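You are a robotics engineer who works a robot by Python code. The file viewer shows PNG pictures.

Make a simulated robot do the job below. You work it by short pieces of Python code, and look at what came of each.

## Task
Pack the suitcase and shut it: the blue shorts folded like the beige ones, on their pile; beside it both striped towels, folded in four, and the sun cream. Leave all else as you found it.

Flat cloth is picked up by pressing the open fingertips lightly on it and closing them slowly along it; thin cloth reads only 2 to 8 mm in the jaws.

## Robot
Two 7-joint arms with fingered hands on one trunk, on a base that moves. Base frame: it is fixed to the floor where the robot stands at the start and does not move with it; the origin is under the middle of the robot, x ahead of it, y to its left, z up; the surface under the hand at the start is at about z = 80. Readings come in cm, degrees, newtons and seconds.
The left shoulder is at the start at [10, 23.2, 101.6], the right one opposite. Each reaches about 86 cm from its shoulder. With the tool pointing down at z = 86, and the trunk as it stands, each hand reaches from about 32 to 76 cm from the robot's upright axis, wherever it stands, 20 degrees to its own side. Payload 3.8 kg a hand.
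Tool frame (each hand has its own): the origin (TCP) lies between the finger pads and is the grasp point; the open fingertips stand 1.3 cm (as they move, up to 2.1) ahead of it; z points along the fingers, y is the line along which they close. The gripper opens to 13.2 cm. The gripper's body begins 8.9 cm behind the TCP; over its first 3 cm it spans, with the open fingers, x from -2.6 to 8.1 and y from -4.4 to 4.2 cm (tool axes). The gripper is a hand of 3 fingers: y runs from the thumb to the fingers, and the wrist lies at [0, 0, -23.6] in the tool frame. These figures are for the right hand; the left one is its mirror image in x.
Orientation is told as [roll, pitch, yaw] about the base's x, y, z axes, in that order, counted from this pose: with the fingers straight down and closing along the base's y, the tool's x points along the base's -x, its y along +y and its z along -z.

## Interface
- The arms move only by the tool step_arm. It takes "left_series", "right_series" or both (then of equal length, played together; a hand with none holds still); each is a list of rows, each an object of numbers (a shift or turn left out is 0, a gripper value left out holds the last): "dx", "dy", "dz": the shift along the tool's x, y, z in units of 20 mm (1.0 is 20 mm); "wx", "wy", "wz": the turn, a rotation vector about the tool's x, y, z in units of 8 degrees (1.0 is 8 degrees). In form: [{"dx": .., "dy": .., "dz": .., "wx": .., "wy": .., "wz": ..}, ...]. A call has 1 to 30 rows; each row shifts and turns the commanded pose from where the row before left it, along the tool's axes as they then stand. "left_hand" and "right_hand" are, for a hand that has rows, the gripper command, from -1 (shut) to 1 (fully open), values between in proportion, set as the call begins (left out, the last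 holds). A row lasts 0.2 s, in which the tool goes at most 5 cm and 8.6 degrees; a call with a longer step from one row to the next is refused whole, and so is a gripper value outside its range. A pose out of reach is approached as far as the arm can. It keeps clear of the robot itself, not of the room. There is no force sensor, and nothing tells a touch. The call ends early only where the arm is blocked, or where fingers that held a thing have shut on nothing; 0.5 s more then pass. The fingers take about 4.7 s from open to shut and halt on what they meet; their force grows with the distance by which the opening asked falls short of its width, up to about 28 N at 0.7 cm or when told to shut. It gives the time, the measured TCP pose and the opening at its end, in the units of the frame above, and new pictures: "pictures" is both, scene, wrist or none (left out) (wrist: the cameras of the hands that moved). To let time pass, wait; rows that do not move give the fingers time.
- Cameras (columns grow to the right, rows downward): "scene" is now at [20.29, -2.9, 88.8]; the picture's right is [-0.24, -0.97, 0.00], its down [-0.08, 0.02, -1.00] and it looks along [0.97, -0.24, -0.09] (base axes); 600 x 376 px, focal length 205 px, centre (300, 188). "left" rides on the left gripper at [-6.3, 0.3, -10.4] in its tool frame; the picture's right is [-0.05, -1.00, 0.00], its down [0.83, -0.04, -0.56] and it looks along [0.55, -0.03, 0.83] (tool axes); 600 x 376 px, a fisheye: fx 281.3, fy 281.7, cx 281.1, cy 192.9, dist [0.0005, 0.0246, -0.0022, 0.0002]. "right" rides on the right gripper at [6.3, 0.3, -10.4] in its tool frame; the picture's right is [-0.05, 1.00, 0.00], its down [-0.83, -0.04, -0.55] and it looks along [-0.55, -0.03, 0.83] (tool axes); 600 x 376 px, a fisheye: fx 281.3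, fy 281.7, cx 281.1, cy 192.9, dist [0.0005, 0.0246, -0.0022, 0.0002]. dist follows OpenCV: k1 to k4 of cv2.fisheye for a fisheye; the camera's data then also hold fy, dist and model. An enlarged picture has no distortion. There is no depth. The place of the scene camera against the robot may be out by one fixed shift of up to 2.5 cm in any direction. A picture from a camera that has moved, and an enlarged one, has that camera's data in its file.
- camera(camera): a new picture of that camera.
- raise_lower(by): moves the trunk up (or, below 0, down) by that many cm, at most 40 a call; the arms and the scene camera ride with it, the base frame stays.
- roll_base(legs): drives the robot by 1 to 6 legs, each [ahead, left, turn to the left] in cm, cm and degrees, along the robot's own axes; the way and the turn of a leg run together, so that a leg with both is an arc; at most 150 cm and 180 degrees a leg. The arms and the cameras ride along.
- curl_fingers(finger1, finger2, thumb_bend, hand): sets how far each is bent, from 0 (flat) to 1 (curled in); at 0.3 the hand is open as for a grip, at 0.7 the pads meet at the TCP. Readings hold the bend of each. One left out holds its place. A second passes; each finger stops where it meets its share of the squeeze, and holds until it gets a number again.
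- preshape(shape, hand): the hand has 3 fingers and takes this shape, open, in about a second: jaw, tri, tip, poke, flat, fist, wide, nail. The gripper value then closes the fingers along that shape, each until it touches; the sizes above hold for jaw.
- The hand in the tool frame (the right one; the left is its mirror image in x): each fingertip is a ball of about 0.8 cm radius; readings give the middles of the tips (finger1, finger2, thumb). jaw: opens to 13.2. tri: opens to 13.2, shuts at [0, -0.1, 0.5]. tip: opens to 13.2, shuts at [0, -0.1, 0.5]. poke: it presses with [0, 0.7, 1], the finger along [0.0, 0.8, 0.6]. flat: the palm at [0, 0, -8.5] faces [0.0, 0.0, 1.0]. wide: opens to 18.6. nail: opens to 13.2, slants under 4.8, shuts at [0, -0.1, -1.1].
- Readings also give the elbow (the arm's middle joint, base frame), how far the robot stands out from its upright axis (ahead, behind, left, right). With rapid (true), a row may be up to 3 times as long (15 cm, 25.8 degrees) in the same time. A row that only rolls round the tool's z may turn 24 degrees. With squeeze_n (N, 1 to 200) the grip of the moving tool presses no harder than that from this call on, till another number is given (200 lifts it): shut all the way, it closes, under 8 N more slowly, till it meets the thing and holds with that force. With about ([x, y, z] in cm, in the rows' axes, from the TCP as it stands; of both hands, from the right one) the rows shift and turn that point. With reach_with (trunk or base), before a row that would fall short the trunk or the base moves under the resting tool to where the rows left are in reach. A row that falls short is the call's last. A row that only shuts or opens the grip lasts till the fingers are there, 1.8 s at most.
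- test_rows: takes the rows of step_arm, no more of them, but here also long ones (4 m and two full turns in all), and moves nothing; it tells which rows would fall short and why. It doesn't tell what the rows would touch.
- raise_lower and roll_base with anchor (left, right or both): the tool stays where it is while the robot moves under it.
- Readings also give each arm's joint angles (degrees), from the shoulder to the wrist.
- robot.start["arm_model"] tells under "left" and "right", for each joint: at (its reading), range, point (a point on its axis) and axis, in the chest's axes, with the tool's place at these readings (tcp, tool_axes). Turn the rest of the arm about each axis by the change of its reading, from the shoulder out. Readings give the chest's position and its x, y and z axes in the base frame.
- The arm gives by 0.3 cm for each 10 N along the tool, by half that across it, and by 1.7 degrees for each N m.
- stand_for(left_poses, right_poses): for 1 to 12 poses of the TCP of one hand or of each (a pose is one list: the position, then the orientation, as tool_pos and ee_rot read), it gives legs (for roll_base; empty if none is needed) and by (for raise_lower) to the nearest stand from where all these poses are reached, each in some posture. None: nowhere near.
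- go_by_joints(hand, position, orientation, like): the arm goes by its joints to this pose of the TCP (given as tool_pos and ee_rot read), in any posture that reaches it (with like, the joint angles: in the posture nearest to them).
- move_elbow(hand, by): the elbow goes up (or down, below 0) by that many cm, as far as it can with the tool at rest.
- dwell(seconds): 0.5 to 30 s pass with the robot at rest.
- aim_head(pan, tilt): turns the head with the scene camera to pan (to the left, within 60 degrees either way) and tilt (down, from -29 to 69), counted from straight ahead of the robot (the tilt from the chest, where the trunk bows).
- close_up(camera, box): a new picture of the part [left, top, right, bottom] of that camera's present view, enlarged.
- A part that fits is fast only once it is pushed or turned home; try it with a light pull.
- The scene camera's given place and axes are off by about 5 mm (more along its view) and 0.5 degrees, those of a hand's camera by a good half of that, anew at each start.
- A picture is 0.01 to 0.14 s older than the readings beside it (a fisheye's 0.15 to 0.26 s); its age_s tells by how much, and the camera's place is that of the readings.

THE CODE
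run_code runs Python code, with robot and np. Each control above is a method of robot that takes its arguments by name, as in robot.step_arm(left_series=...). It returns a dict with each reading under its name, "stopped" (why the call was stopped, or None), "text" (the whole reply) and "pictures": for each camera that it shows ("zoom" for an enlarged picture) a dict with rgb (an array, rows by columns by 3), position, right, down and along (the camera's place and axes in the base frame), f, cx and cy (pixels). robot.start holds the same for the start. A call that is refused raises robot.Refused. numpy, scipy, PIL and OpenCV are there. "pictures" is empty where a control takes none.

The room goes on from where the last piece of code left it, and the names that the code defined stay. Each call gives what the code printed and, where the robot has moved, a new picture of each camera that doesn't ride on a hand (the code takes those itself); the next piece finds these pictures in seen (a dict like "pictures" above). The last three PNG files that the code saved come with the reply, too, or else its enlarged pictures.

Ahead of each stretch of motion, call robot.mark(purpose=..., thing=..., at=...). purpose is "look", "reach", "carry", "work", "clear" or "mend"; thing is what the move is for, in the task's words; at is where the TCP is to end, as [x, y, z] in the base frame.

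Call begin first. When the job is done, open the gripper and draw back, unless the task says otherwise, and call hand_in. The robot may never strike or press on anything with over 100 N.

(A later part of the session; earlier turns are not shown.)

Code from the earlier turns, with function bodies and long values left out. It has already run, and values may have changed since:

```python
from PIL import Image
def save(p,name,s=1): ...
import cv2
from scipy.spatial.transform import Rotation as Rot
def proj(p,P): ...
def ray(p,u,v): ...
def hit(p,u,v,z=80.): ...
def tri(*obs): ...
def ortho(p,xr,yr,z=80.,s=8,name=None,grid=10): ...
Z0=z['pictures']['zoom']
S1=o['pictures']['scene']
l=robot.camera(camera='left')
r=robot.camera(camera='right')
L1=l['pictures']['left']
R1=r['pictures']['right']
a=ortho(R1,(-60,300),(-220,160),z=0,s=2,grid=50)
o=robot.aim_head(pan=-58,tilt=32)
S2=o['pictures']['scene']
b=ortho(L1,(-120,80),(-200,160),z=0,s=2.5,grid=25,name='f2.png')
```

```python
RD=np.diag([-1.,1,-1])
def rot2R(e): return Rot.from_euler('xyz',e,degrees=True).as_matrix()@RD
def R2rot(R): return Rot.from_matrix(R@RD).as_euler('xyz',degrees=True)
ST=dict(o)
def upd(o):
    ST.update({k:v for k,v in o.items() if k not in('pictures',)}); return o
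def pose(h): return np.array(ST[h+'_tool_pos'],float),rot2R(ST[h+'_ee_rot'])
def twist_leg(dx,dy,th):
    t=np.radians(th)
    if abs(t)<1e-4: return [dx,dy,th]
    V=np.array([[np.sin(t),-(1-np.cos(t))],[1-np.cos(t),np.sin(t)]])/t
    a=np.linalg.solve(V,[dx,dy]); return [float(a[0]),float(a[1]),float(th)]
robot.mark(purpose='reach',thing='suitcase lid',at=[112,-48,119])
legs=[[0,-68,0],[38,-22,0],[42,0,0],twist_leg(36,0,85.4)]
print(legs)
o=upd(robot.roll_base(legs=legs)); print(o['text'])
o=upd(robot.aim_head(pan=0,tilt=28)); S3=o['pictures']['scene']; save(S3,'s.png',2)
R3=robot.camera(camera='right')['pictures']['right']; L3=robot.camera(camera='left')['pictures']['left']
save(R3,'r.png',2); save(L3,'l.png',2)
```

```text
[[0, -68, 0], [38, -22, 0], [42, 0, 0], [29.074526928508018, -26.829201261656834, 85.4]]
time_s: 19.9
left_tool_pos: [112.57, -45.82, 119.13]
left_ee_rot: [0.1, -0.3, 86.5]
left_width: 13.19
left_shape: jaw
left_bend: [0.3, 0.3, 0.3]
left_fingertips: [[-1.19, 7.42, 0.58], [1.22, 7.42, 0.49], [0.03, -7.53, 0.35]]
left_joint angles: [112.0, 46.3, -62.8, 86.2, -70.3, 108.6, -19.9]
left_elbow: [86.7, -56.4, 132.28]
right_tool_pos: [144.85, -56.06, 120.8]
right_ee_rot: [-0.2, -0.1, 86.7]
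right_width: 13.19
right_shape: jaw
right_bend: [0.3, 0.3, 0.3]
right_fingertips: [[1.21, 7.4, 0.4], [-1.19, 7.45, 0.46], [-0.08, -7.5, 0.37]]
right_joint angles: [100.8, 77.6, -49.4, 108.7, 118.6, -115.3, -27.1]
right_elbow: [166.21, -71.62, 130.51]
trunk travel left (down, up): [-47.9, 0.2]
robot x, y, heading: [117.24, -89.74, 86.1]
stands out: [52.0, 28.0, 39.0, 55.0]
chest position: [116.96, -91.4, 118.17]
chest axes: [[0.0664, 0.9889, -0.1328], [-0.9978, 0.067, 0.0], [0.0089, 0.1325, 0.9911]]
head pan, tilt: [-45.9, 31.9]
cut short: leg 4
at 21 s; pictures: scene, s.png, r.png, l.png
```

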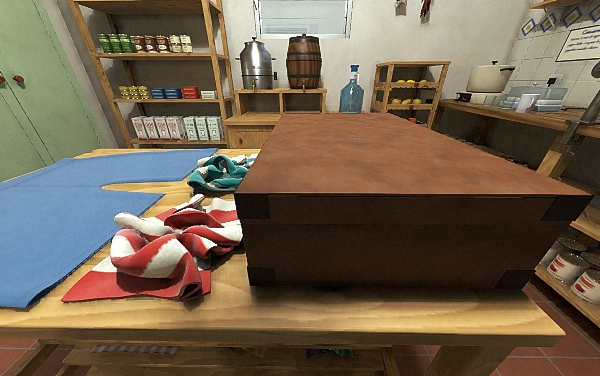

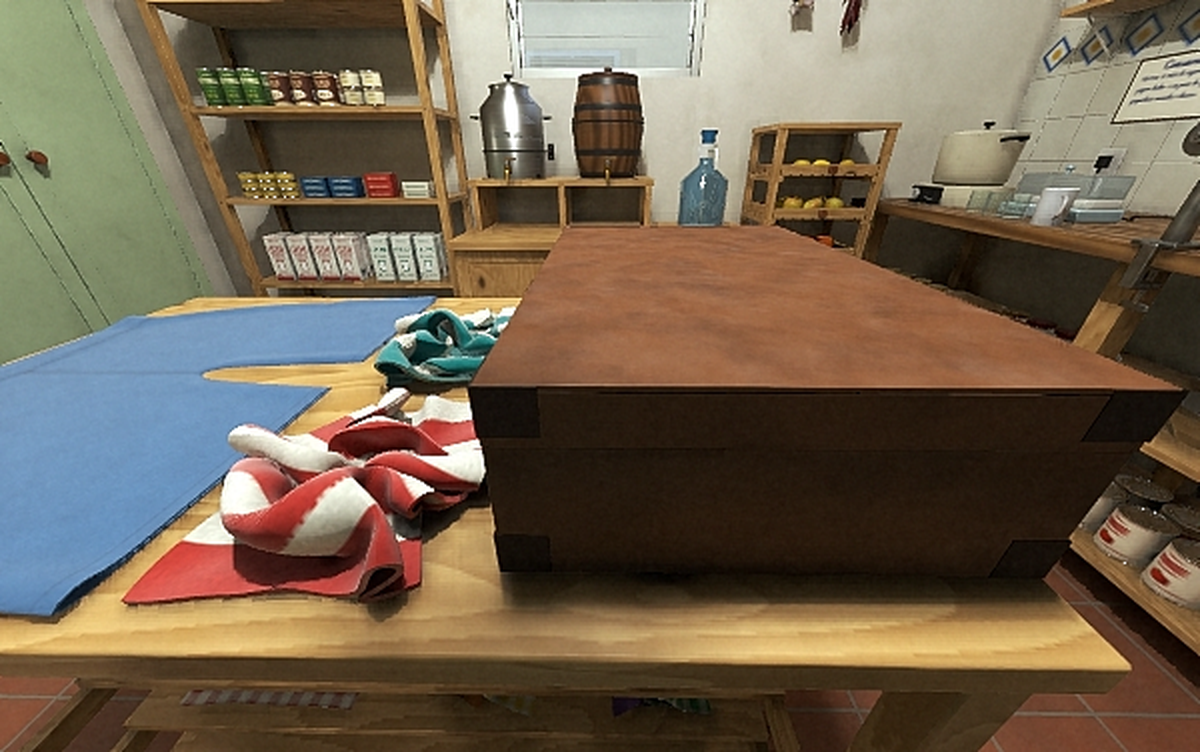

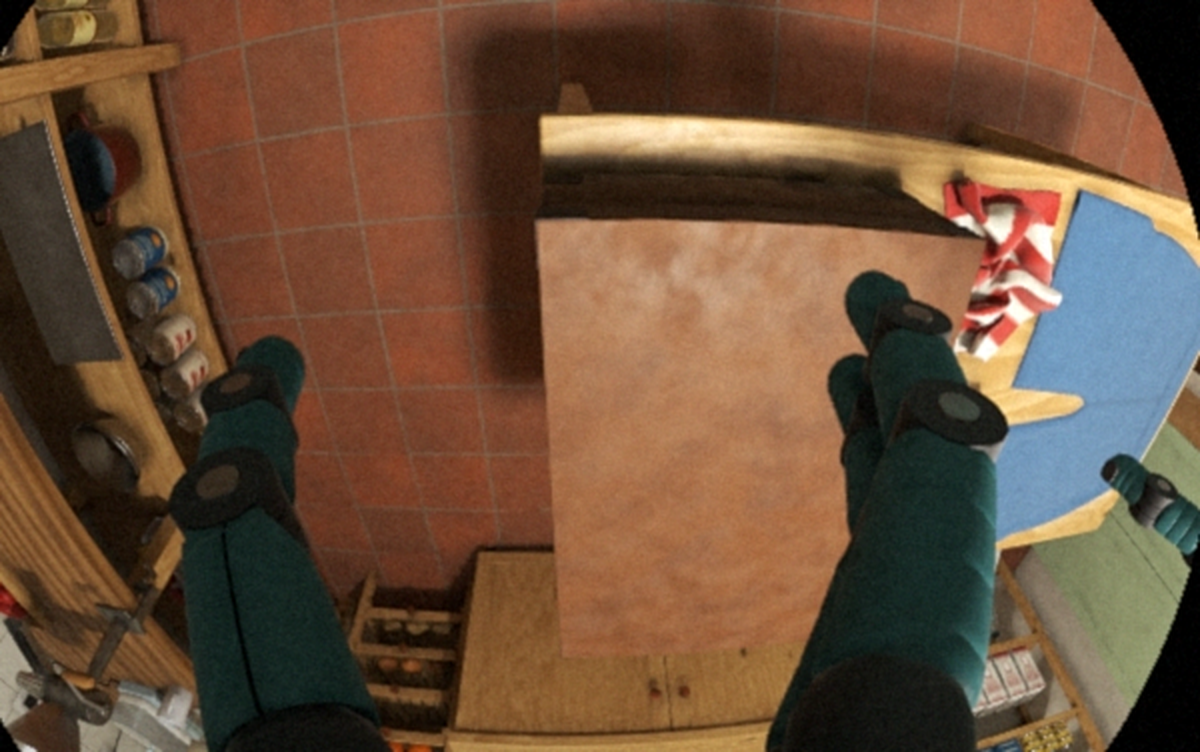

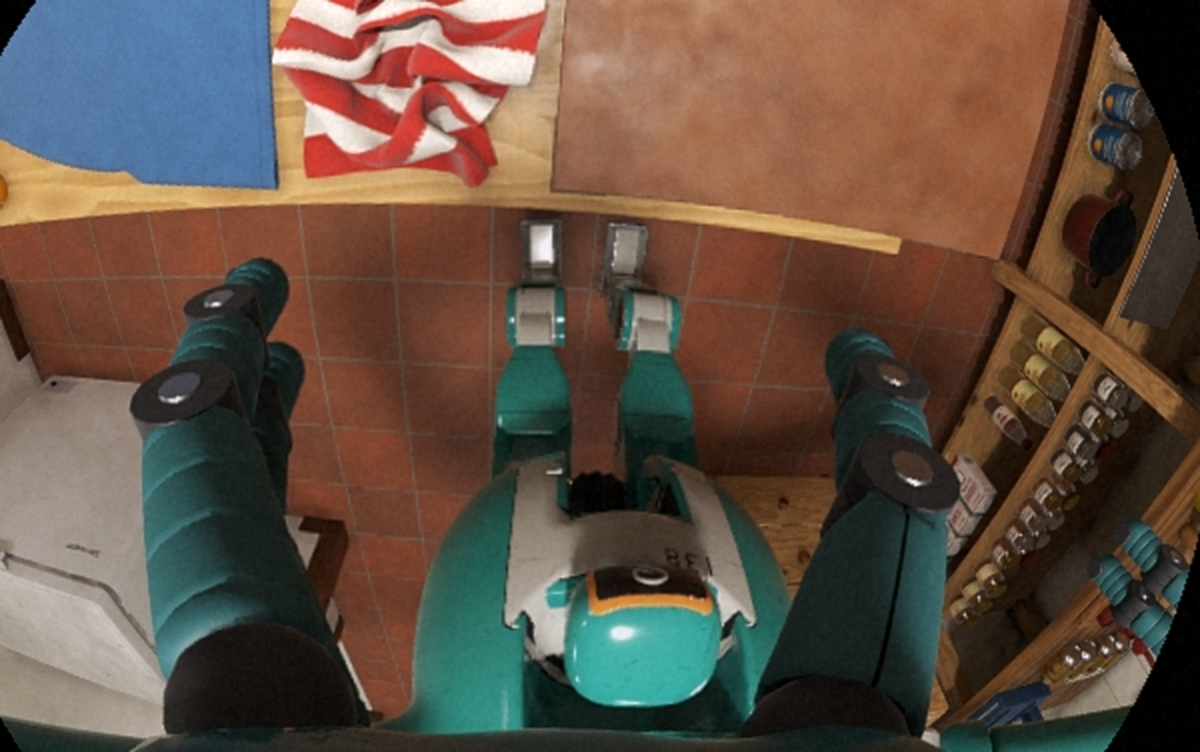

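```python
print(o['text'])
ortho(R3,(60,160),(-65,25),z=80,name='o.png',s=9);
ortho(L3,(60,160),(-65,25),z=80,name='o2.png',s=9);
# suitcase top near-front corner: L3 (551,190)/2, R3 (984,238)/2 ; near-back: L3 (1000,260)/2, R3 (537,221)/2
print(tri((L3,551/2,190/2),(R3,984/2,238/2)))
print(tri((L3,1000/2,260/2),(R3,537/2,221/2)))
print('table corner',tri((L3,900/2,253/2),(R3,541/2,116/2)))
print('tab',tri((R1,622/2,692/2),(Z0,582/2,311/2)), tri((R1,622/2,692/2),(S1,609/2,295/2)))
z=robot.close_up(camera='scene',box=[200,100,320,200]); save(z['pictures']['zoom'],'z.png',2)
```

```text
time_s: 21.5
left_tool_pos: [112.58, -45.72, 119.1]
left_ee_rot: [0.1, -0.3, 86.5]
left_width: 13.19
left_shape: jaw
left_bend: [0.3, 0.3, 0.3]
left_fingertips: [[-1.19, 7.42, 0.58], [1.22, 7.42, 0.49], [0.03, -7.53, 0.35]]
left_joint angles: [112.0, 46.2, -62.8, 86.2, -70.3, 108.6, -19.9]
left_elbow: [86.7, -56.4, 132.28]
right_tool_pos: [144.86, -55.95, 120.76]
right_ee_rot: [-0.2, -0.1, 86.7]
right_width: 13.19
right_shape: jaw
right_bend: [0.3, 0.3, 0.3]
right_fingertips: [[1.21, 7.4, 0.4], [-1.19, 7.45, 0.46], [-0.08, -7.5, 0.37]]
right_joint angles: [100.8, 77.7, -49.4, 108.7, 118.6, -115.3, -27.1]
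right_elbow: [166.21, -71.62, 130.51]
trunk travel left (down, up): [-47.9, 0.2]
robot x, y, heading: [117.25, -89.72, 86.1]
stands out: [52.0, 28.0, 39.0, 55.0]
chest position: [117.0, -91.33, 118.18]
chest axes: [[0.0662, 0.9888, -0.1336], [-0.9978, 0.0668, 0.0], [0.0089, 0.1333, 0.991]]
head pan, tilt: [0.1, 28.0]
(array([111.62326678, -48.27637583,  94.38350776]), [0.32, 0.32])
(array([147.25057156, -51.0877715 ,  94.51796347]), [0.3, 0.3])
table corner (array([146.98938275, -56.41633147,  80.12184771]), [0.51, 0.51])
tab (array([111.74879891, -19.81522472,  92.55309252]), [0.15, 0.15]) (array([110.58007343, -19.70207325,  93.23555935]), [0.08, 0.08])
at 21 s; pictures: o.png, o2.png, z.png
```

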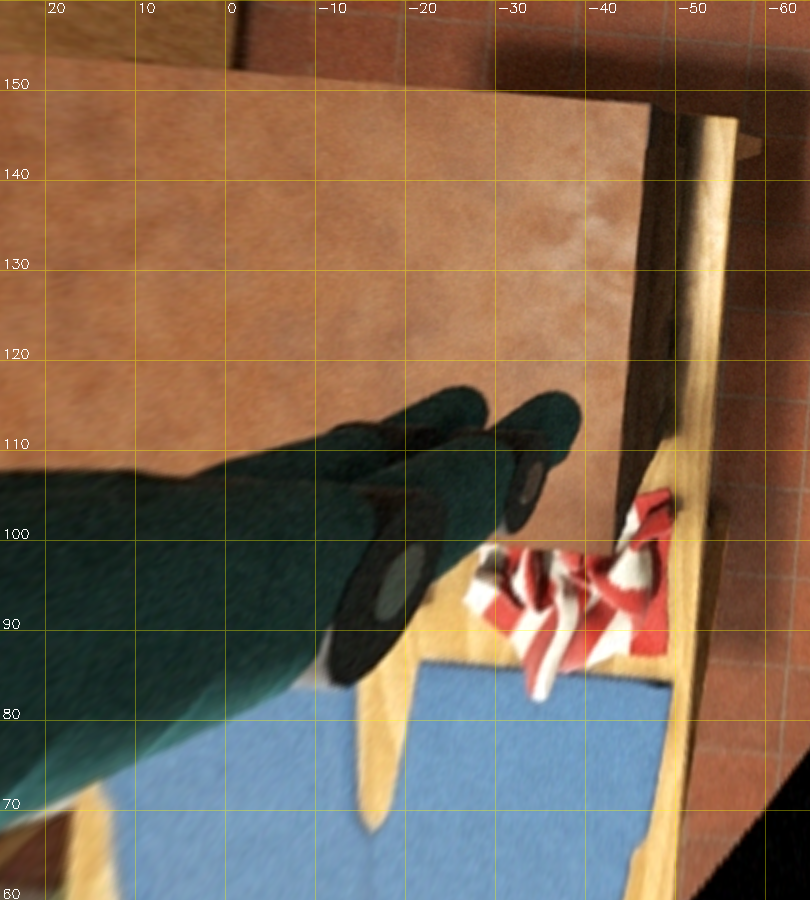

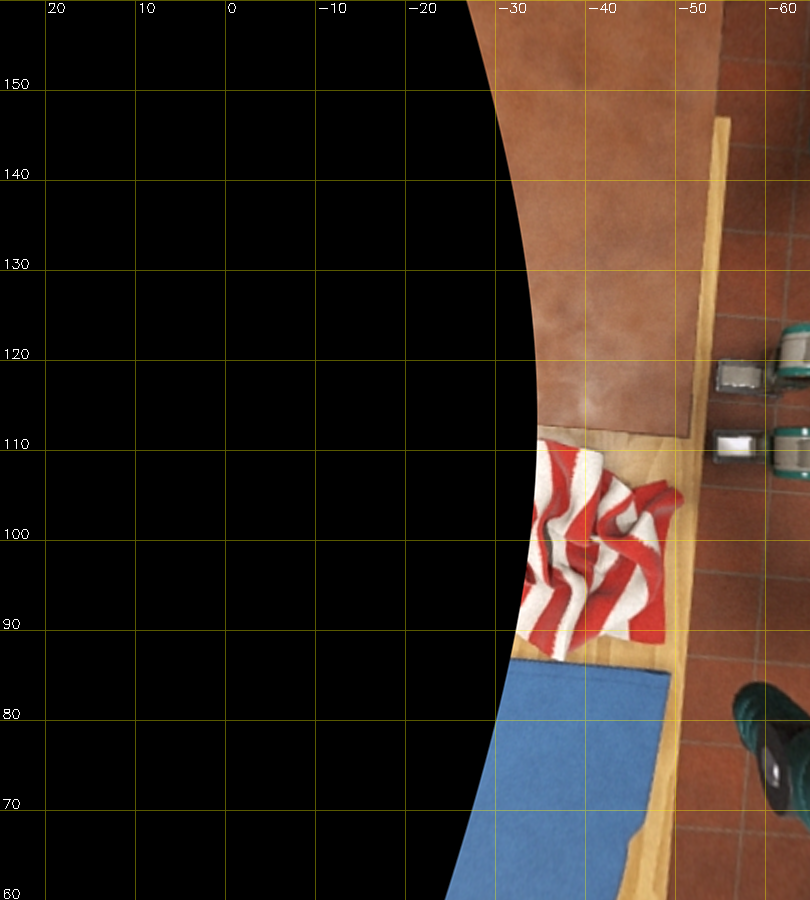

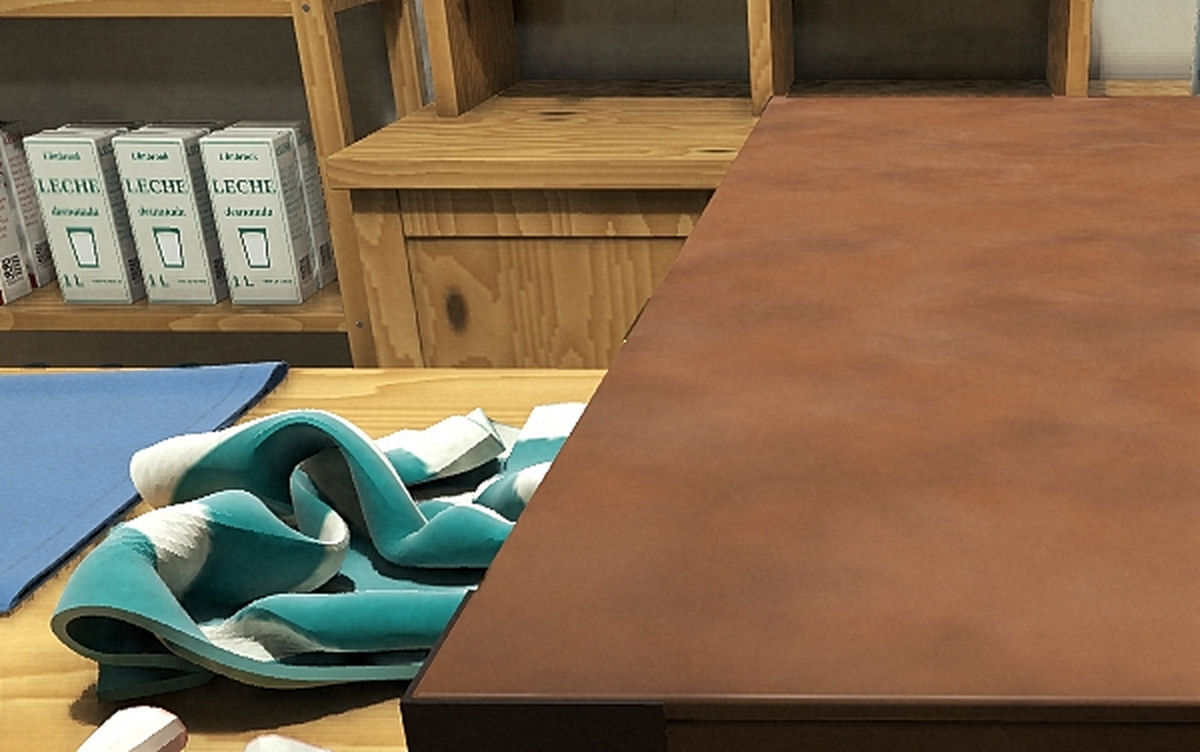

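```python
from scipy.optimize import least_squares
from scipy.spatial.transform import Slerp, RotationSpline
from scipy.interpolate import PchipInterpolator
TH=np.radians(-4.7); TC=np.array([36.8,-46.6,0.]); TR=Rot.from_euler('z',TH).as_matrix()
def W(p): return TC+np.asarray(p,float)@TR.T
def T(p): return (np.asarray(p,float)-TC)@TR
def tpose(h):
    p,R=pose(h); return T(p),TR.T@R
def base_t():
    x,y,hd=ST['robot x, y, heading']; p=T([x,y,0]); return np.array([p[0],p[1],hd-np.degrees(TH)])
def frame(z,y):
    z=np.array(z,float); z/=np.linalg.norm(z); y=np.array(y,float); y-=z*(y@z); y/=np.linalg.norm(y)
    return np.stack([np.cross(y,z),y,z],1)
def rv(axis,deg):
    a=np.array(axis,float); return Rot.from_rotvec(a/np.linalg.norm(a)*np.radians(deg)).as_matrix()
AM=robot.start['arm_model']
def fk(h,q,full=False):
    m=AM[h]; R=np.eye(3); t=np.zeros(3); pts=[]
    for i in range(7):
        p=np.array(m['point'][i]); pts.append(R@p+t)
        Ri=rv(m['axis'][i],q[i]-m['at'][i]); ti=p-Ri@p
        t=R@ti+t; R=R@Ri
    out=(R@np.array(m['tcp'])+t,R@np.array(m['tool_axes']).T)
    return out+(pts,) if full else out
def chest_for(u,v,hd=90,by=0):
    # by: cm below the top height
    f=by/18.1; ax=-1.56+7.07*f; cz=118.18-by; pit=7.7+24.9*f
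    Rz=rv([0,0,1],hd); return np.array([u,v,0])+Rz@np.array([ax,0,cz]),Rz@rv([0,1,0],pit)
def chest_now(): return T(ST['chest position']),TR.T@np.array(ST['chest axes']).T
def ik(h,p,R,ch,q0=None):
    cp,cR=ch; pc=cR.T@(np.array(p)-cp); Rc=cR.T@R
    rg=np.array(AM[h]['range']); q0=np.array(ST[h+'_joint angles'] if q0 is None else q0,float)
    q0=np.clip(q0,rg[:,0]+2.1,rg[:,1]-2.1)
    def f(q):
        a,B=fk(h,q); return np.r_[a-pc,Rot.from_matrix(B@Rc.T).as_rotvec()*30,(q-q0)*0.002]
    s=least_squares(f,q0,bounds=(rg[:,0]+2,rg[:,1]-2),max_nfev=60)
    return s.x,np.linalg.norm(s.fun[:6])
def tortho(p,ur,vr,z=80.,s=10,name=None,grid=10,off=(0,0,0)):
    # as the robot at the side sees it: u to the right, v up
    us=np.arange(ur[0],ur[1],1/s); vs=np.arange(vr[1],vr[0],-1/s)
    V,U=np.meshgrid(vs,us,indexing='ij')
    P=W(np.stack([U,V,np.full_like(U,z)],-1))
    uv=proj(p,P).astype(np.float32)
    im=np.ascontiguousarray(cv2.remap(p['rgb'],uv[...,0],uv[...,1],cv2.INTER_CUBIC))
    if grid:
        ov=im.copy()
        gu=range(int(np.ceil(ur[0]/grid))*grid,int(ur[1])+1,grid); gv=range(int(np.ceil(vr[0]/grid))*grid,int(vr[1])+1,grid)
        for u in gu: c=int(round((u-ur[0])*s)); cv2.line(ov,(c,0),(c,im.shape[0]),(255,255,0),1)
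        for v in gv: r=int(round((vr[1]-v)*s)); cv2.line(ov,(0,r),(im.shape[1],r),(255,255,0),1)
        im=cv2.addWeighted(im,0.65,ov,0.35,0)
        for u in gu: c=int((u-ur[0])*s); cv2.putText(im,str(u),(c+2,12),0,0.45,(255,255,255),1)
        for v in gv: r=int((vr[1]-v)*s); cv2.putText(im,str(v),(2,r-2),0,0.45,(255,255,255),1)
    if name: Image.fromarray(im).save(name)
    return im
def thit(p,u,v,z=80.): return T(hit(p,u,v,z)).round(2)
def ttri(*obs):
    X,e=tri(*obs); return T(X).round(2),e
def plan(paths,v=3.0,w=7.5,ease=True):
    # paths: {hand:[(p,R),...]} in table frame, same number of waypoints; returns sampled poses
    hs=list(paths); K=len(paths[hs[0]])
    full={h:[tpose(h)]+[(np.array(p,float),R) for p,R in paths[h]] for h in hs}
    dur=[max(max(np.linalg.norm(full[h][k+1][0]-full[h][k][0])/v,np.degrees(Rot.from_matrix(full[h][k][1].T@full[h][k+1][1]).magnitude())/w) for h in hs)+1e-3 for k in range(K)]
    t=np.r_[0,np.cumsum(dur)]
    fp={h:PchipInterpolator(t,np.array([a for a,_ in full[h]])) for h in hs}
    fr={h:Slerp(t,Rot.from_matrix(np.array([b for _,b in full[h]]))) for h in hs}
    n=max(1,int(np.ceil(t[-1])))
    while True:
        wts=np.ones(n+(1 if ease and n>2 else 0))
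        if ease and n>2: wts[0]=0.55; wts[-1]=0.45
        ts=np.clip(np.r_[0,np.cumsum(wts)]/wts.sum()*t[-1],0,t[-1])
        out={h:(fp[h](ts),fr[h](ts).as_matrix()) for h in hs}
        if all(np.linalg.norm(np.diff(out[h][0],axis=0),axis=1).max()<4.9 for h in hs): return out
        n+=1
def rows_of(P,Rs):
    rows=[]
    for i in range(len(P)-1):
        d=Rs[i].T@(P[i+1]-P[i])/2; w=np.degrees(Rot.from_matrix(Rs[i].T@Rs[i+1]).as_rotvec())/8
        rows.append(dict(zip(['dx','dy','dz','wx','wy','wz'],[round(float(x),4) for x in np.r_[d,w]])))
    return rows
def gv(width): return float(np.clip(width/13.2*2-1,-1,1))
def brief():
    for h in('left','right'):
        p,R=tpose(h); print(h,p.round(2),'z',R[:,2].round(2),'y',R[:,1].round(2),'w',ST[h+'_width'],'q',np.round(ST[h+'_joint angles']).astype(int).tolist(),'elb',T(ST[h+'_elbow']).round(0))
    print('t',ST['time_s'],'base',base_t().round(1),'chest z',ST['chest position'][2],'stopped:',ST['stopped'])
def go(left=None,right=None,lg=None,rg=None,v=3.0,w=7.5,test=False,quiet=False,**kw):
    paths={h:p for h,p in(('left',left),('right',right)) if p}
    pl=plan(paths,v,w); rows={h:rows_of(*pl[h]) for h in pl}; n=len(next(iter(rows.values())))
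    if test:
        k=int(np.ceil(n/30)); idx=list(range(0,n,k))+[n]
        r=robot.test_rows(**{h+'_series':rows_of(pl[h][0][idx],pl[h][1][idx]) for h in pl}); print(n,'rows;',r['text']); return r
    nch=int(np.ceil(n/30)); bd=np.linspace(0,n,nch+1).round().astype(int)
    for a,b in zip(bd[:-1],bd[1:]):
        args={h+'_series':rows[h][a:b] for h in rows}
        if a==0:
            if lg is not None: args['left_hand']=lg
            if rg is not None: args['right_hand']=rg
        o=upd(robot.step_arm(**args,**kw))
        if o['stopped']: print('STOPPED',o['stopped']); print(o['text'][-300:]); break
    for h in pl:
        e=np.linalg.norm(tpose(h)[0]-pl[h][0][-1])
        if e>0.6: print('!!',h,'off by',round(e,2))
    if not quiet: brief()
    return o
def cam(c): return robot.camera(camera=c)['pictures'][c]
def mark(purpose,thing,at): robot.mark(purpose=purpose,thing=thing,at=[round(float(x),1) for x in W(at)])
def drive(u,v,hd=90,**kw):
    b=base_t(); d=rv([0,0,1],-b[2])@np.array([u-b[0],v-b[1],0])
    o=upd(robot.roll_base(legs=[twist_leg(float(d[0]),float(d[1]),float(hd-b[2]))],**kw)); print('drive:',base_t().round(1),o['stopped'],o['text'].splitlines()[-1]); return o
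brief()
for h in('left','right'):
    cp,cR=chest_now(); a,B=fk(h,ST[h+'_joint angles']); print(cp+cR@a)
HINGE=np.array([110.3,32.8,90.6])
def lidpose(al,psi=50,pit=10,g=(73.0,32.6,91.7)):
    d=np.array([np.sin(np.radians(psi)),np.cos(np.radians(psi)),0]); R=rv([0,1,0],al+pit)@frame(d,[0,0,-1])
    return HINGE+rv([0,1,0],al)@(np.array(g)-HINGE),R
for ur in(98,103):
    q=None
    for al in(0,30,60,90,105):
        q,e=ik('left',*lidpose(al,50-al*0.1,10-al*0.2),chest_for(ur,-28),q); print(ur,al,q.round(),round(e,2))
```

```text
left [ 75.45   7.09 119.1 ] z [-0.    0.01 -1.  ] y [-1.   -0.02  0.  ] w 13.19 q [112, 46, -63, 86, -70, 109, -20] elb [ 51.  -6. 132.]
right [108.46  -0.46 120.76] z [ 0.  0. -1.] y [-1.   -0.02 -0.  ] w 13.19 q [101, 78, -49, 109, 119, -115, -27] elb [131. -14. 131.]
t 21.5 base [ 83.7 -36.4  90.8] chest z 118.18 stopped: None
[ 75.50033557   7.08463189 119.06189784]
[108.51335863  -0.46955301 120.79838671]
98 0 [ 28.  37.  -4.  74. -67.  49. -84.] 0.0
98 30 [  45.   48.   -7.  102. -109.   61.  -34.] 0.0
98 60 [  83.   38.  -26.   96. -127.   88.  -19.] 0.0
98 90 [ 114.    9.  -44.   55. -138.   92.  -27.] 0.0
98 105 [ 134.  -13.  -74.   11. -110.   75.  -38.] 2.38
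103 0 [ 30.  41.  -3.  67. -60.  54. -90.] 0.0
103 30 [ 43.  56.  -8.  98. -98.  56. -40.] 0.0
103 60 [  81.   47.  -27.   98. -120.   84.  -21.] 0.0
103 90 [ 111.   19.  -46.   67. -133.   94.  -25.] 0.0
103 105 [ 126.   -6.  -52.   26. -136.   85.  -37.] 0.0
at 21 s; pictures: none, as the robot has not moved
```

```python
g,Rg=lidpose(0)
mark('reach','suitcase lid tab',g)
drive(103,-28.5)
pr,Rr=tpose('right')
pre=g-Rg[:,2]*8
Rl=tpose('left')[1]; Rm=Slerp([0,1],Rot.from_matrix([Rl,Rg]))(0.65).as_matrix()
wl=[((71,22,106),Rm),(pre,Rg)]; wr=[((131,-1,118),Rr),((133,-5,116),Rr)]
go(left=wl,right=wr,test=True)
```

```text
drive: [102.7 -28.4  90.3] None head pan, tilt: [0.1, 28.0]
16 rows; every row is in reach
left fingertips at the last pose, as now bent (base frame): [[104.2, -23.4, 85.5], [105.6, -25.4, 85.2], [107.4, -24.7, 100.1]]
right fingertips at the last pose, as now bent (base frame): [[161.4, -63.2, 115.5], [161.6, -60.8, 115.5], [176.4, -63.0, 115.6]]
at 24 s; pictures: scene
```

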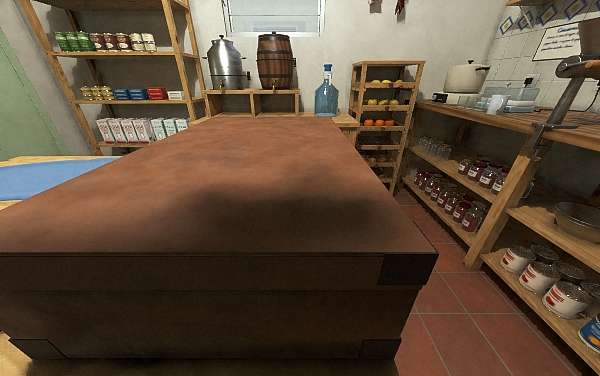

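```python
go(left=wl,right=wr,lg=gv(4.5))
La=cam('left'); save(La,'l.png',2)
print(ST['left_fingertips'])
```

```text
left [66.95 27.34 92.64] z [ 0.76  0.64 -0.13] y [-0.17  0.   -0.98] w 4.34 q [28, 67, -33, 71, -10, 48, -114] elb [ 51. -16. 106.]
right [133.02  -4.97 115.98] z [ 0.  0. -1.] y [-1.   -0.01 -0.  ] w 13.19 q [101, 106, -52, 135, 131, -103, -30] elb [157. -21. 131.]
t 28.0 base [102.7 -28.4  90.3] chest z 118.09 stopped: None
[[-1.24, 3.05, 0.58], [1.22, 2.97, 0.57], [-0.01, -3.06, 0.42]]
at 28 s; pictures: scene, l.png
```

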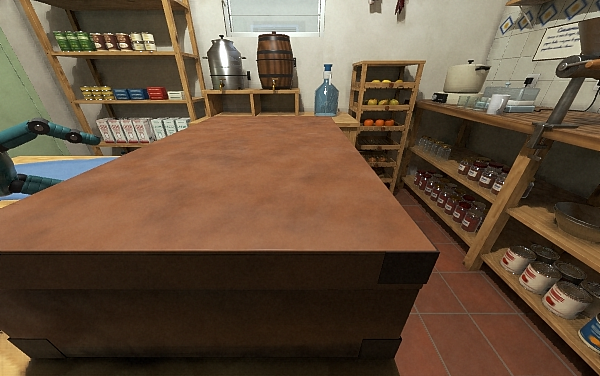

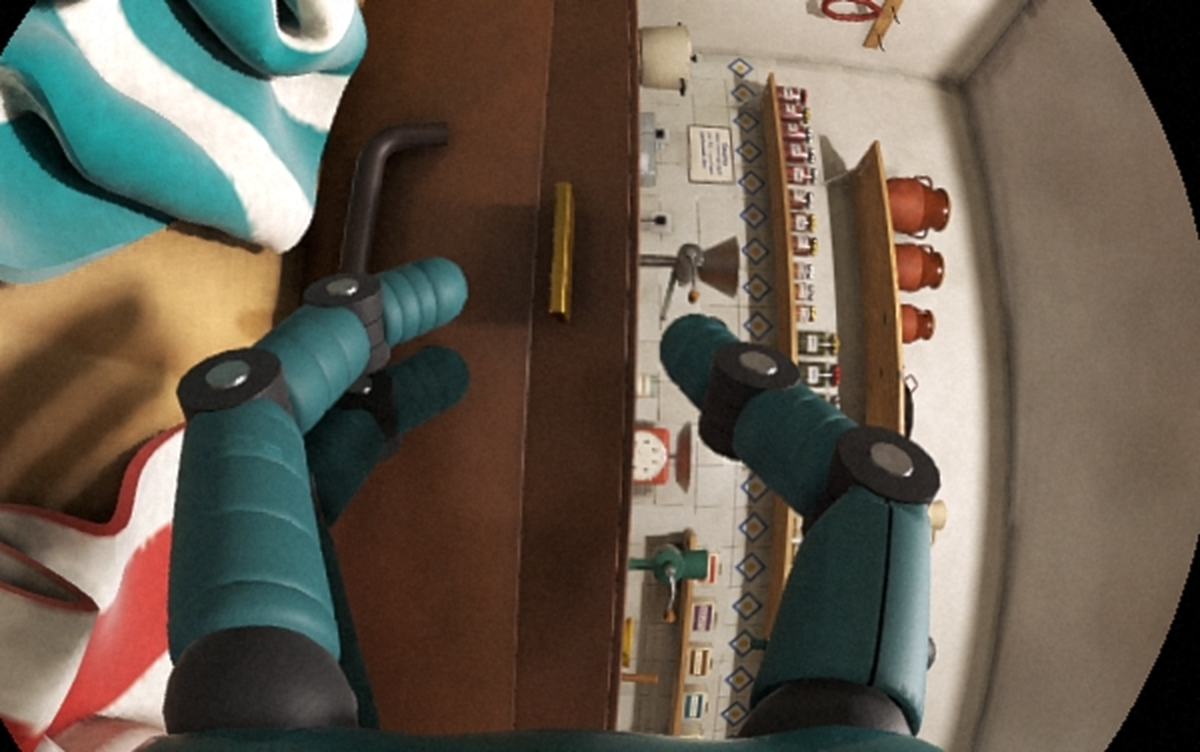

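```python
z=robot.close_up(camera='left',box=[205,70,365,170])['pictures']['zoom']; save(z,'z.png',2); Za=z
print(T(La['position']))
def uhit(p,a,b,u0):
    o=T(p['position']); d=ray(p,a,b)@TR; return (o+d*(u0-o[0])/d[0]).round(2)
for u0 in(72,72.5,73,74.7): print(u0,uhit(La,562/2,183/2,u0),uhit(La,560/2,318/2,u0))
print('top',uhit(La,637/2,250/2,74.7),'seam',uhit(La,535/2,330/2,74.7),'bottom',thit(La,280/2,270/2))
print(ttri((La,562/2,183/2),(R1,638/2,692/2)),ttri((La,560/2,318/2),(R1,607/2,692/2)))
```

```text
[55.01103516 25.43304367 94.38      ]
72 [72.   34.13 91.62] [72.   29.43 91.75]
72.5 [72.5  34.38 91.54] [72.5  29.55 91.68]
73 [73.   34.64 91.46] [73.   29.67 91.6 ]
74.7 [74.7  35.51 91.18] [74.7  30.07 91.34]
top [74.7  32.69 94.09] seam [74.7  29.61 90.44] bottom [73.14 31.85 80.  ]
(array([75.97, 36.12, 91.02]), [0.05, 0.05]) (array([76.33, 30.79, 90.96]), [0.35, 0.35])
at 28 s; pictures: z.png
```

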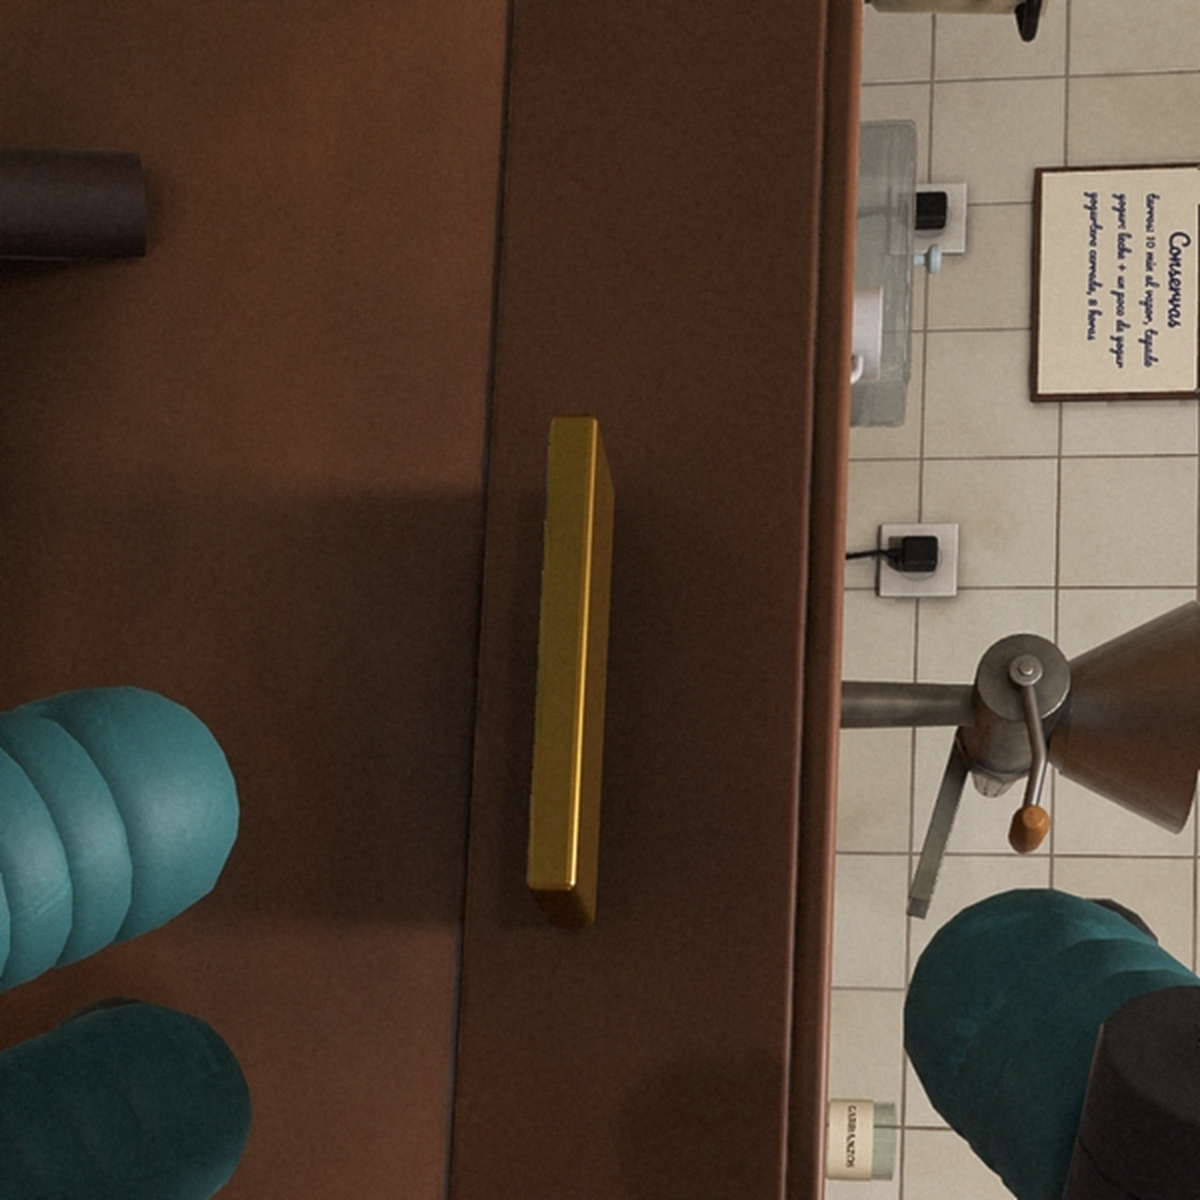

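```python
def vhit(p,a,b,v0):
    o=T(p['position']); d=ray(p,a,b)@TR; return (o+d*(v0-o[1])/d[1]).round(2)
a=uhit(Za,614/2,487/2,74.7); b=uhit(Za,596/2,922/2,74.7); print(a,b)
print(vhit(Za,597/2,418/2,a[1]),vhit(Za,577/2,887/2,b[1]),vhit(Za,550/2,418/2,a[1]))
```

```text
[74.7  34.7  91.72] [74.7  29.91 91.72]
[73.15 34.7  91.73] [73.18 29.91 91.72] [73.12 34.7  91.26]
at 28 s; pictures: none, as the robot has not moved
```

```python
HINGE=np.array([110.4,32.3,90.45])
_,Rg=lidpose(0,62,14)
tipc=np.array([73.55,32.5,91.5]); g=tipc-Rg[:,2]*0.5
q=None
for al in(0,30,60,90,105):
    q,e=ik('left',*lidpose(al,62-al*0.16,14-al*0.2,g),chest_now(),q); print(al,q.round(),round(e,2))
pre=g+np.array([-2.6,-0.8,0])
go(left=[(pre,Rg)],lg=gv(2.2),v=1.5,w=4)
Lb=cam('left'); save(Lb,'l.png',2)
Zb=robot.close_up(camera='left',box=[205,90,365,200])['pictures']['zoom']; save(Zb,'z.png',2)
print(ST['left_fingertips'],Zb['rgb'].shape)
```

```text
0 [  48.   57.  -45.   51.  -21.   60. -109.] 0.0
30 [ 73.  79. -57.  89. -54.  40. -61.] 0.0
60 [108.  62. -68.  90. -89.  63. -23.] 0.0
90 [129.  23. -79.  56. -97.  80. -26.] 0.0
105 [135.  -9. -87.  11. -94.  80. -45.] 1.55
left [70.59 31.5  91.73] z [ 0.86  0.47 -0.21] y [-0.24 -0.   -0.97] w 1.94 q [47, 58, -44, 49, -20, 64, -110] elb [ 56.  -8. 106.]
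right [133.01  -5.02 115.99] z [ 0.  0. -1.] y [-1.   -0.01 -0.  ] w 13.19 q [101, 106, -52, 135, 131, -103, -30] elb [157. -21. 131.]
t 29.4 base [102.7 -28.4  90.3] chest z 118.09 stopped: None
[[-1.27, 1.81, 0.43], [1.11, 1.88, 0.52], [0.02, -2.02, 0.38]] (600, 600, 3)
at 29 s; pictures: scene, l.png, z.png
```

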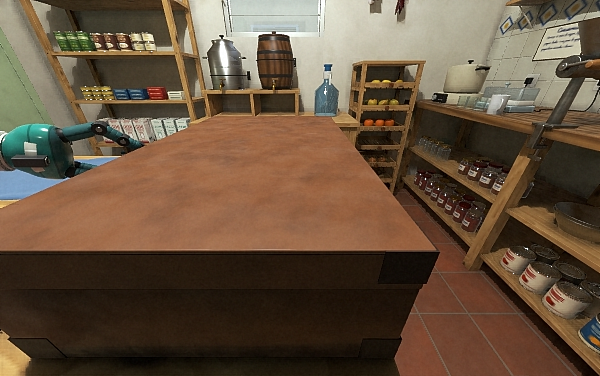

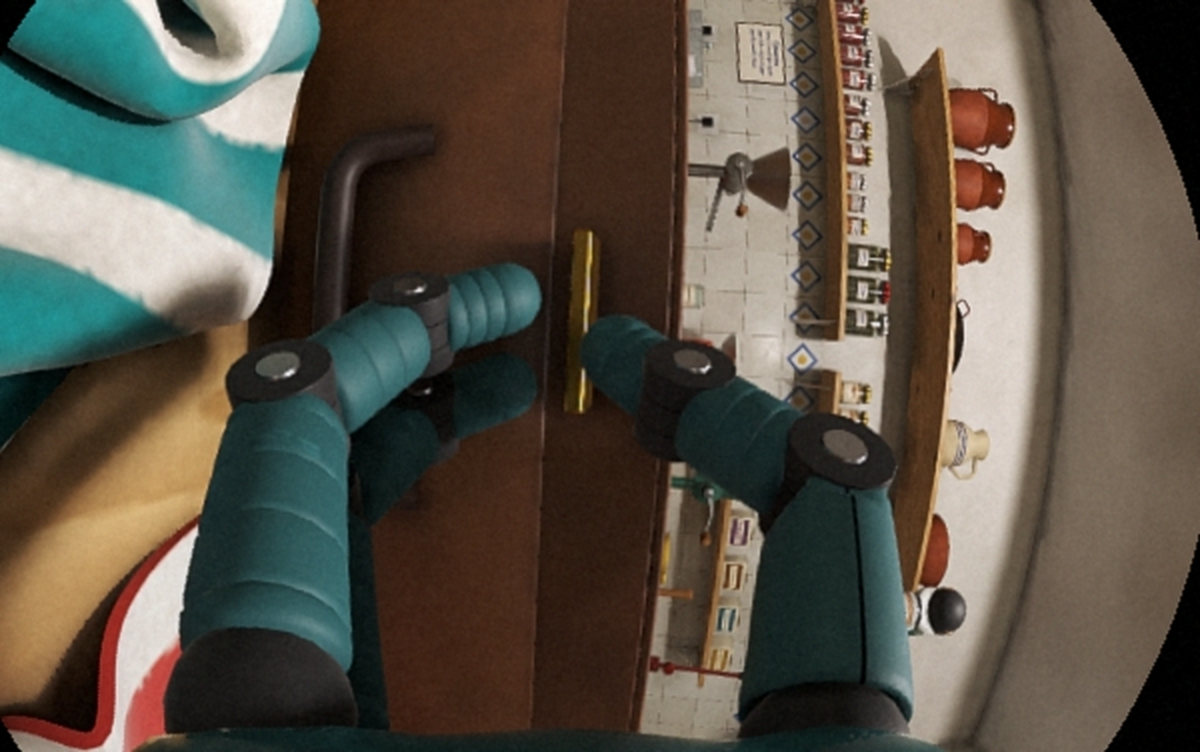

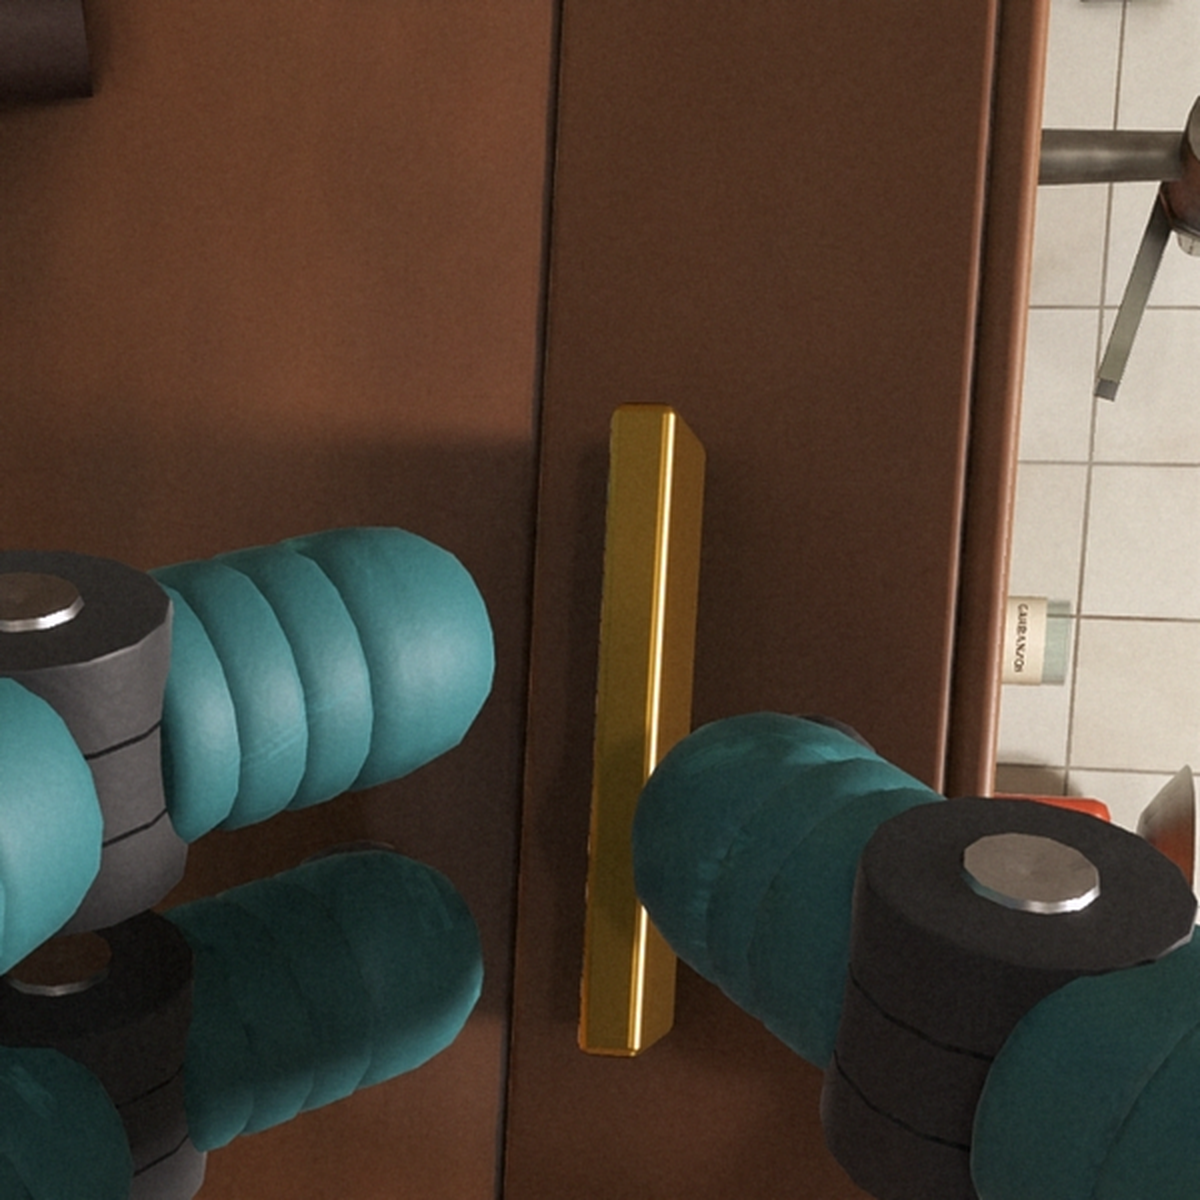

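```python
print('far front',ttri((Za,597/2,418/2),(Zb,672/2,408/2)))
print('near front',ttri((Za,576/2,887/2),(Zb,634/2,1052/2)))
print('far root',ttri((Za,614/2,487/2),(Zb,706/2,452/2)))
print('near root',ttri((Za,596/2,922/2),(Zb,674/2,1030/2)))
def tips(h):
    p,R=pose(h); return p+np.array(ST[h+'_fingertips'])@R.T
print(proj(Zb,tips('left'))*2, T(tips('left')))
```

```text
far front (array([73.37, 34.81, 91.7 ]), [0.0, 0.0])
near front (array([73.38, 29.96, 91.67]), [0.01, 0.01])
far root (array([74.76, 34.73, 91.74]), [0.02, 0.02])
near root (array([74.91, 29.96, 91.71]), [0.02, 0.02])
[[287.70240987 633.24876626]
 [288.07626065 953.51316723]
 [889.70385791 851.34260774]] [[69.93903499 32.81936958 90.02316474]
 [71.09513988 30.76588862 89.67097526]
 [71.40079472 31.66478701 93.61004327]]
at 29 s; pictures: none, as the robot has not moved
```

```python
p,R=tpose('left'); g=p+np.array([2.65,1.0,-0.15])
go(left=[(g,Rg)],v=1.0)
o=upd(robot.step_arm(left_series=[{}],left_hand=-1)); brief()
print(T(tips('left')),ST['left_bend'])
Zb=robot.close_up(camera='left',box=[205,90,365,200])['pictures']['zoom']; save(Zb,'z.png',1.5)
```

```text
left [73.02 32.45 91.58] z [ 0.86  0.47 -0.22] y [-0.25 -0.   -0.97] w 2.3 q [48, 56, -45, 50, -22, 61, -108] elb [ 56.  -7. 106.]
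right [132.98  -5.01 115.99] z [ 0.  0. -1.] y [-1.   -0.01 -0.  ] w 13.19 q [101, 106, -52, 135, 131, -103, -30] elb [157. -21. 131.]
t 30.5 base [102.7 -28.4  90.3] chest z 118.09 stopped: None
left [73.16 32.51 91.56] z [ 0.86  0.47 -0.22] y [-0.25 -0.   -0.97] w 0.23 q [48, 56, -45, 51, -22, 60, -108] elb [ 56.  -7. 106.]
right [133.    -5.01 115.98] z [ 0.  0. -1.] y [-1.   -0.01 -0.  ] w 13.19 q [101, 106, -52, 135, 131, -103, -30] elb [157. -21. 131.]
t 32.2 base [102.7 -28.4  90.3] chest z 118.09 stopped: None
[[72.89206118 33.81690527 90.92539496]
 [73.87659523 31.6191198  90.73929897]
 [73.57785325 32.68565248 92.41353351]] [0.7, 0.71, 0.69]
at 32 s; pictures: scene, z.png
```

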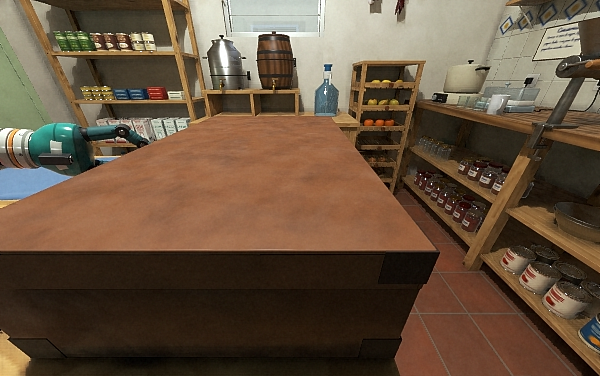

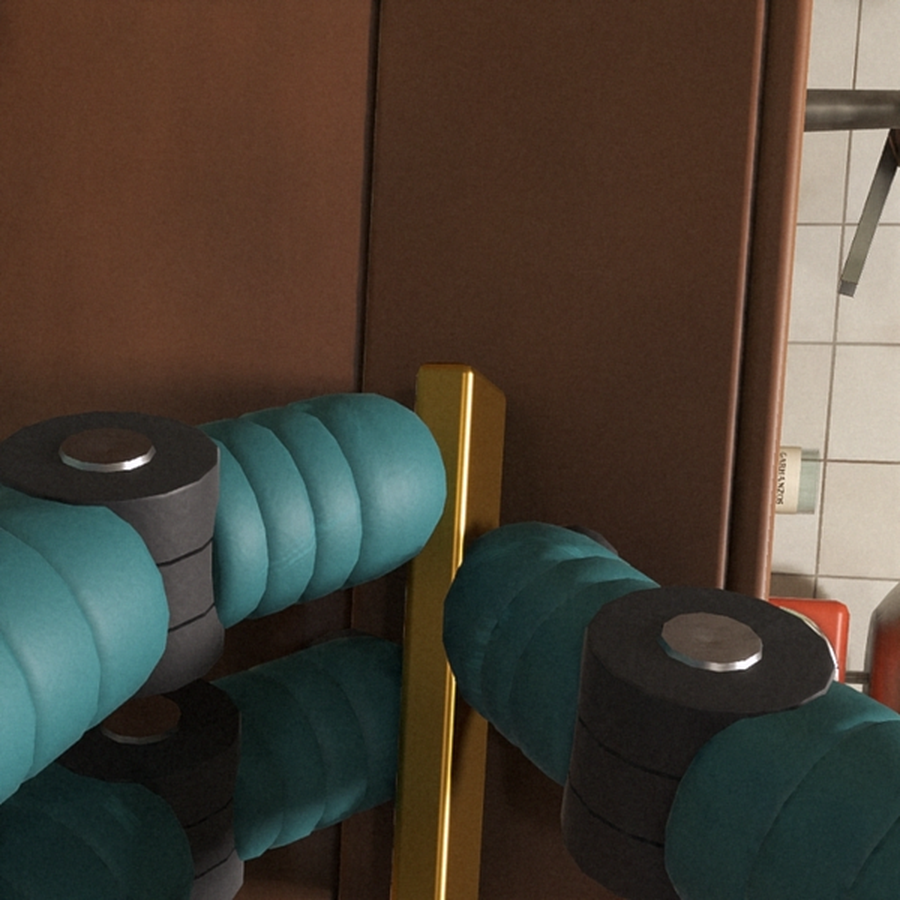

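```python
g0=tpose('left')[0].copy(); g0[0]+=0.1
tip0=g0+Rg[:,2]*0.5
def lidp(al,psi,pit,tip=None):
    tip=tip0 if tip is None else tip
    p,R=lidpose(al,psi,pit,tip); return p-R[:,2]*0.5,R
mark('work','suitcase lid',lidp(100,48,0)[0])
S4=seen['scene']
go(left=[lidp(a,62,14) for a in(2,5,10,15,20)],v=1.0)
Zb=robot.close_up(camera='left',box=[205,90,365,200])['pictures']['zoom']; save(Zb,'z.png',1.5)
S5=cam('scene'); save(S5,'s.png',2)
```

```text
left [ 75.68  32.62 104.13] z [ 0.73  0.47 -0.49] y [-0.56 -0.   -0.83] w 0.23 q [66, 75, -58, 78, -39, 46, -81] elb [ 53.  -8. 118.]
right [132.92  -4.96 115.97] z [ 0.01  0.   -1.  ] y [-1.   -0.01 -0.01] w 13.19 q [100, 105, -52, 135, 130, -103, -30] elb [157. -21. 131.]
t 35.4 base [102.7 -28.4  90.3] chest z 118.17 stopped: None
at 35 s; pictures: scene, z.png, s.png
```

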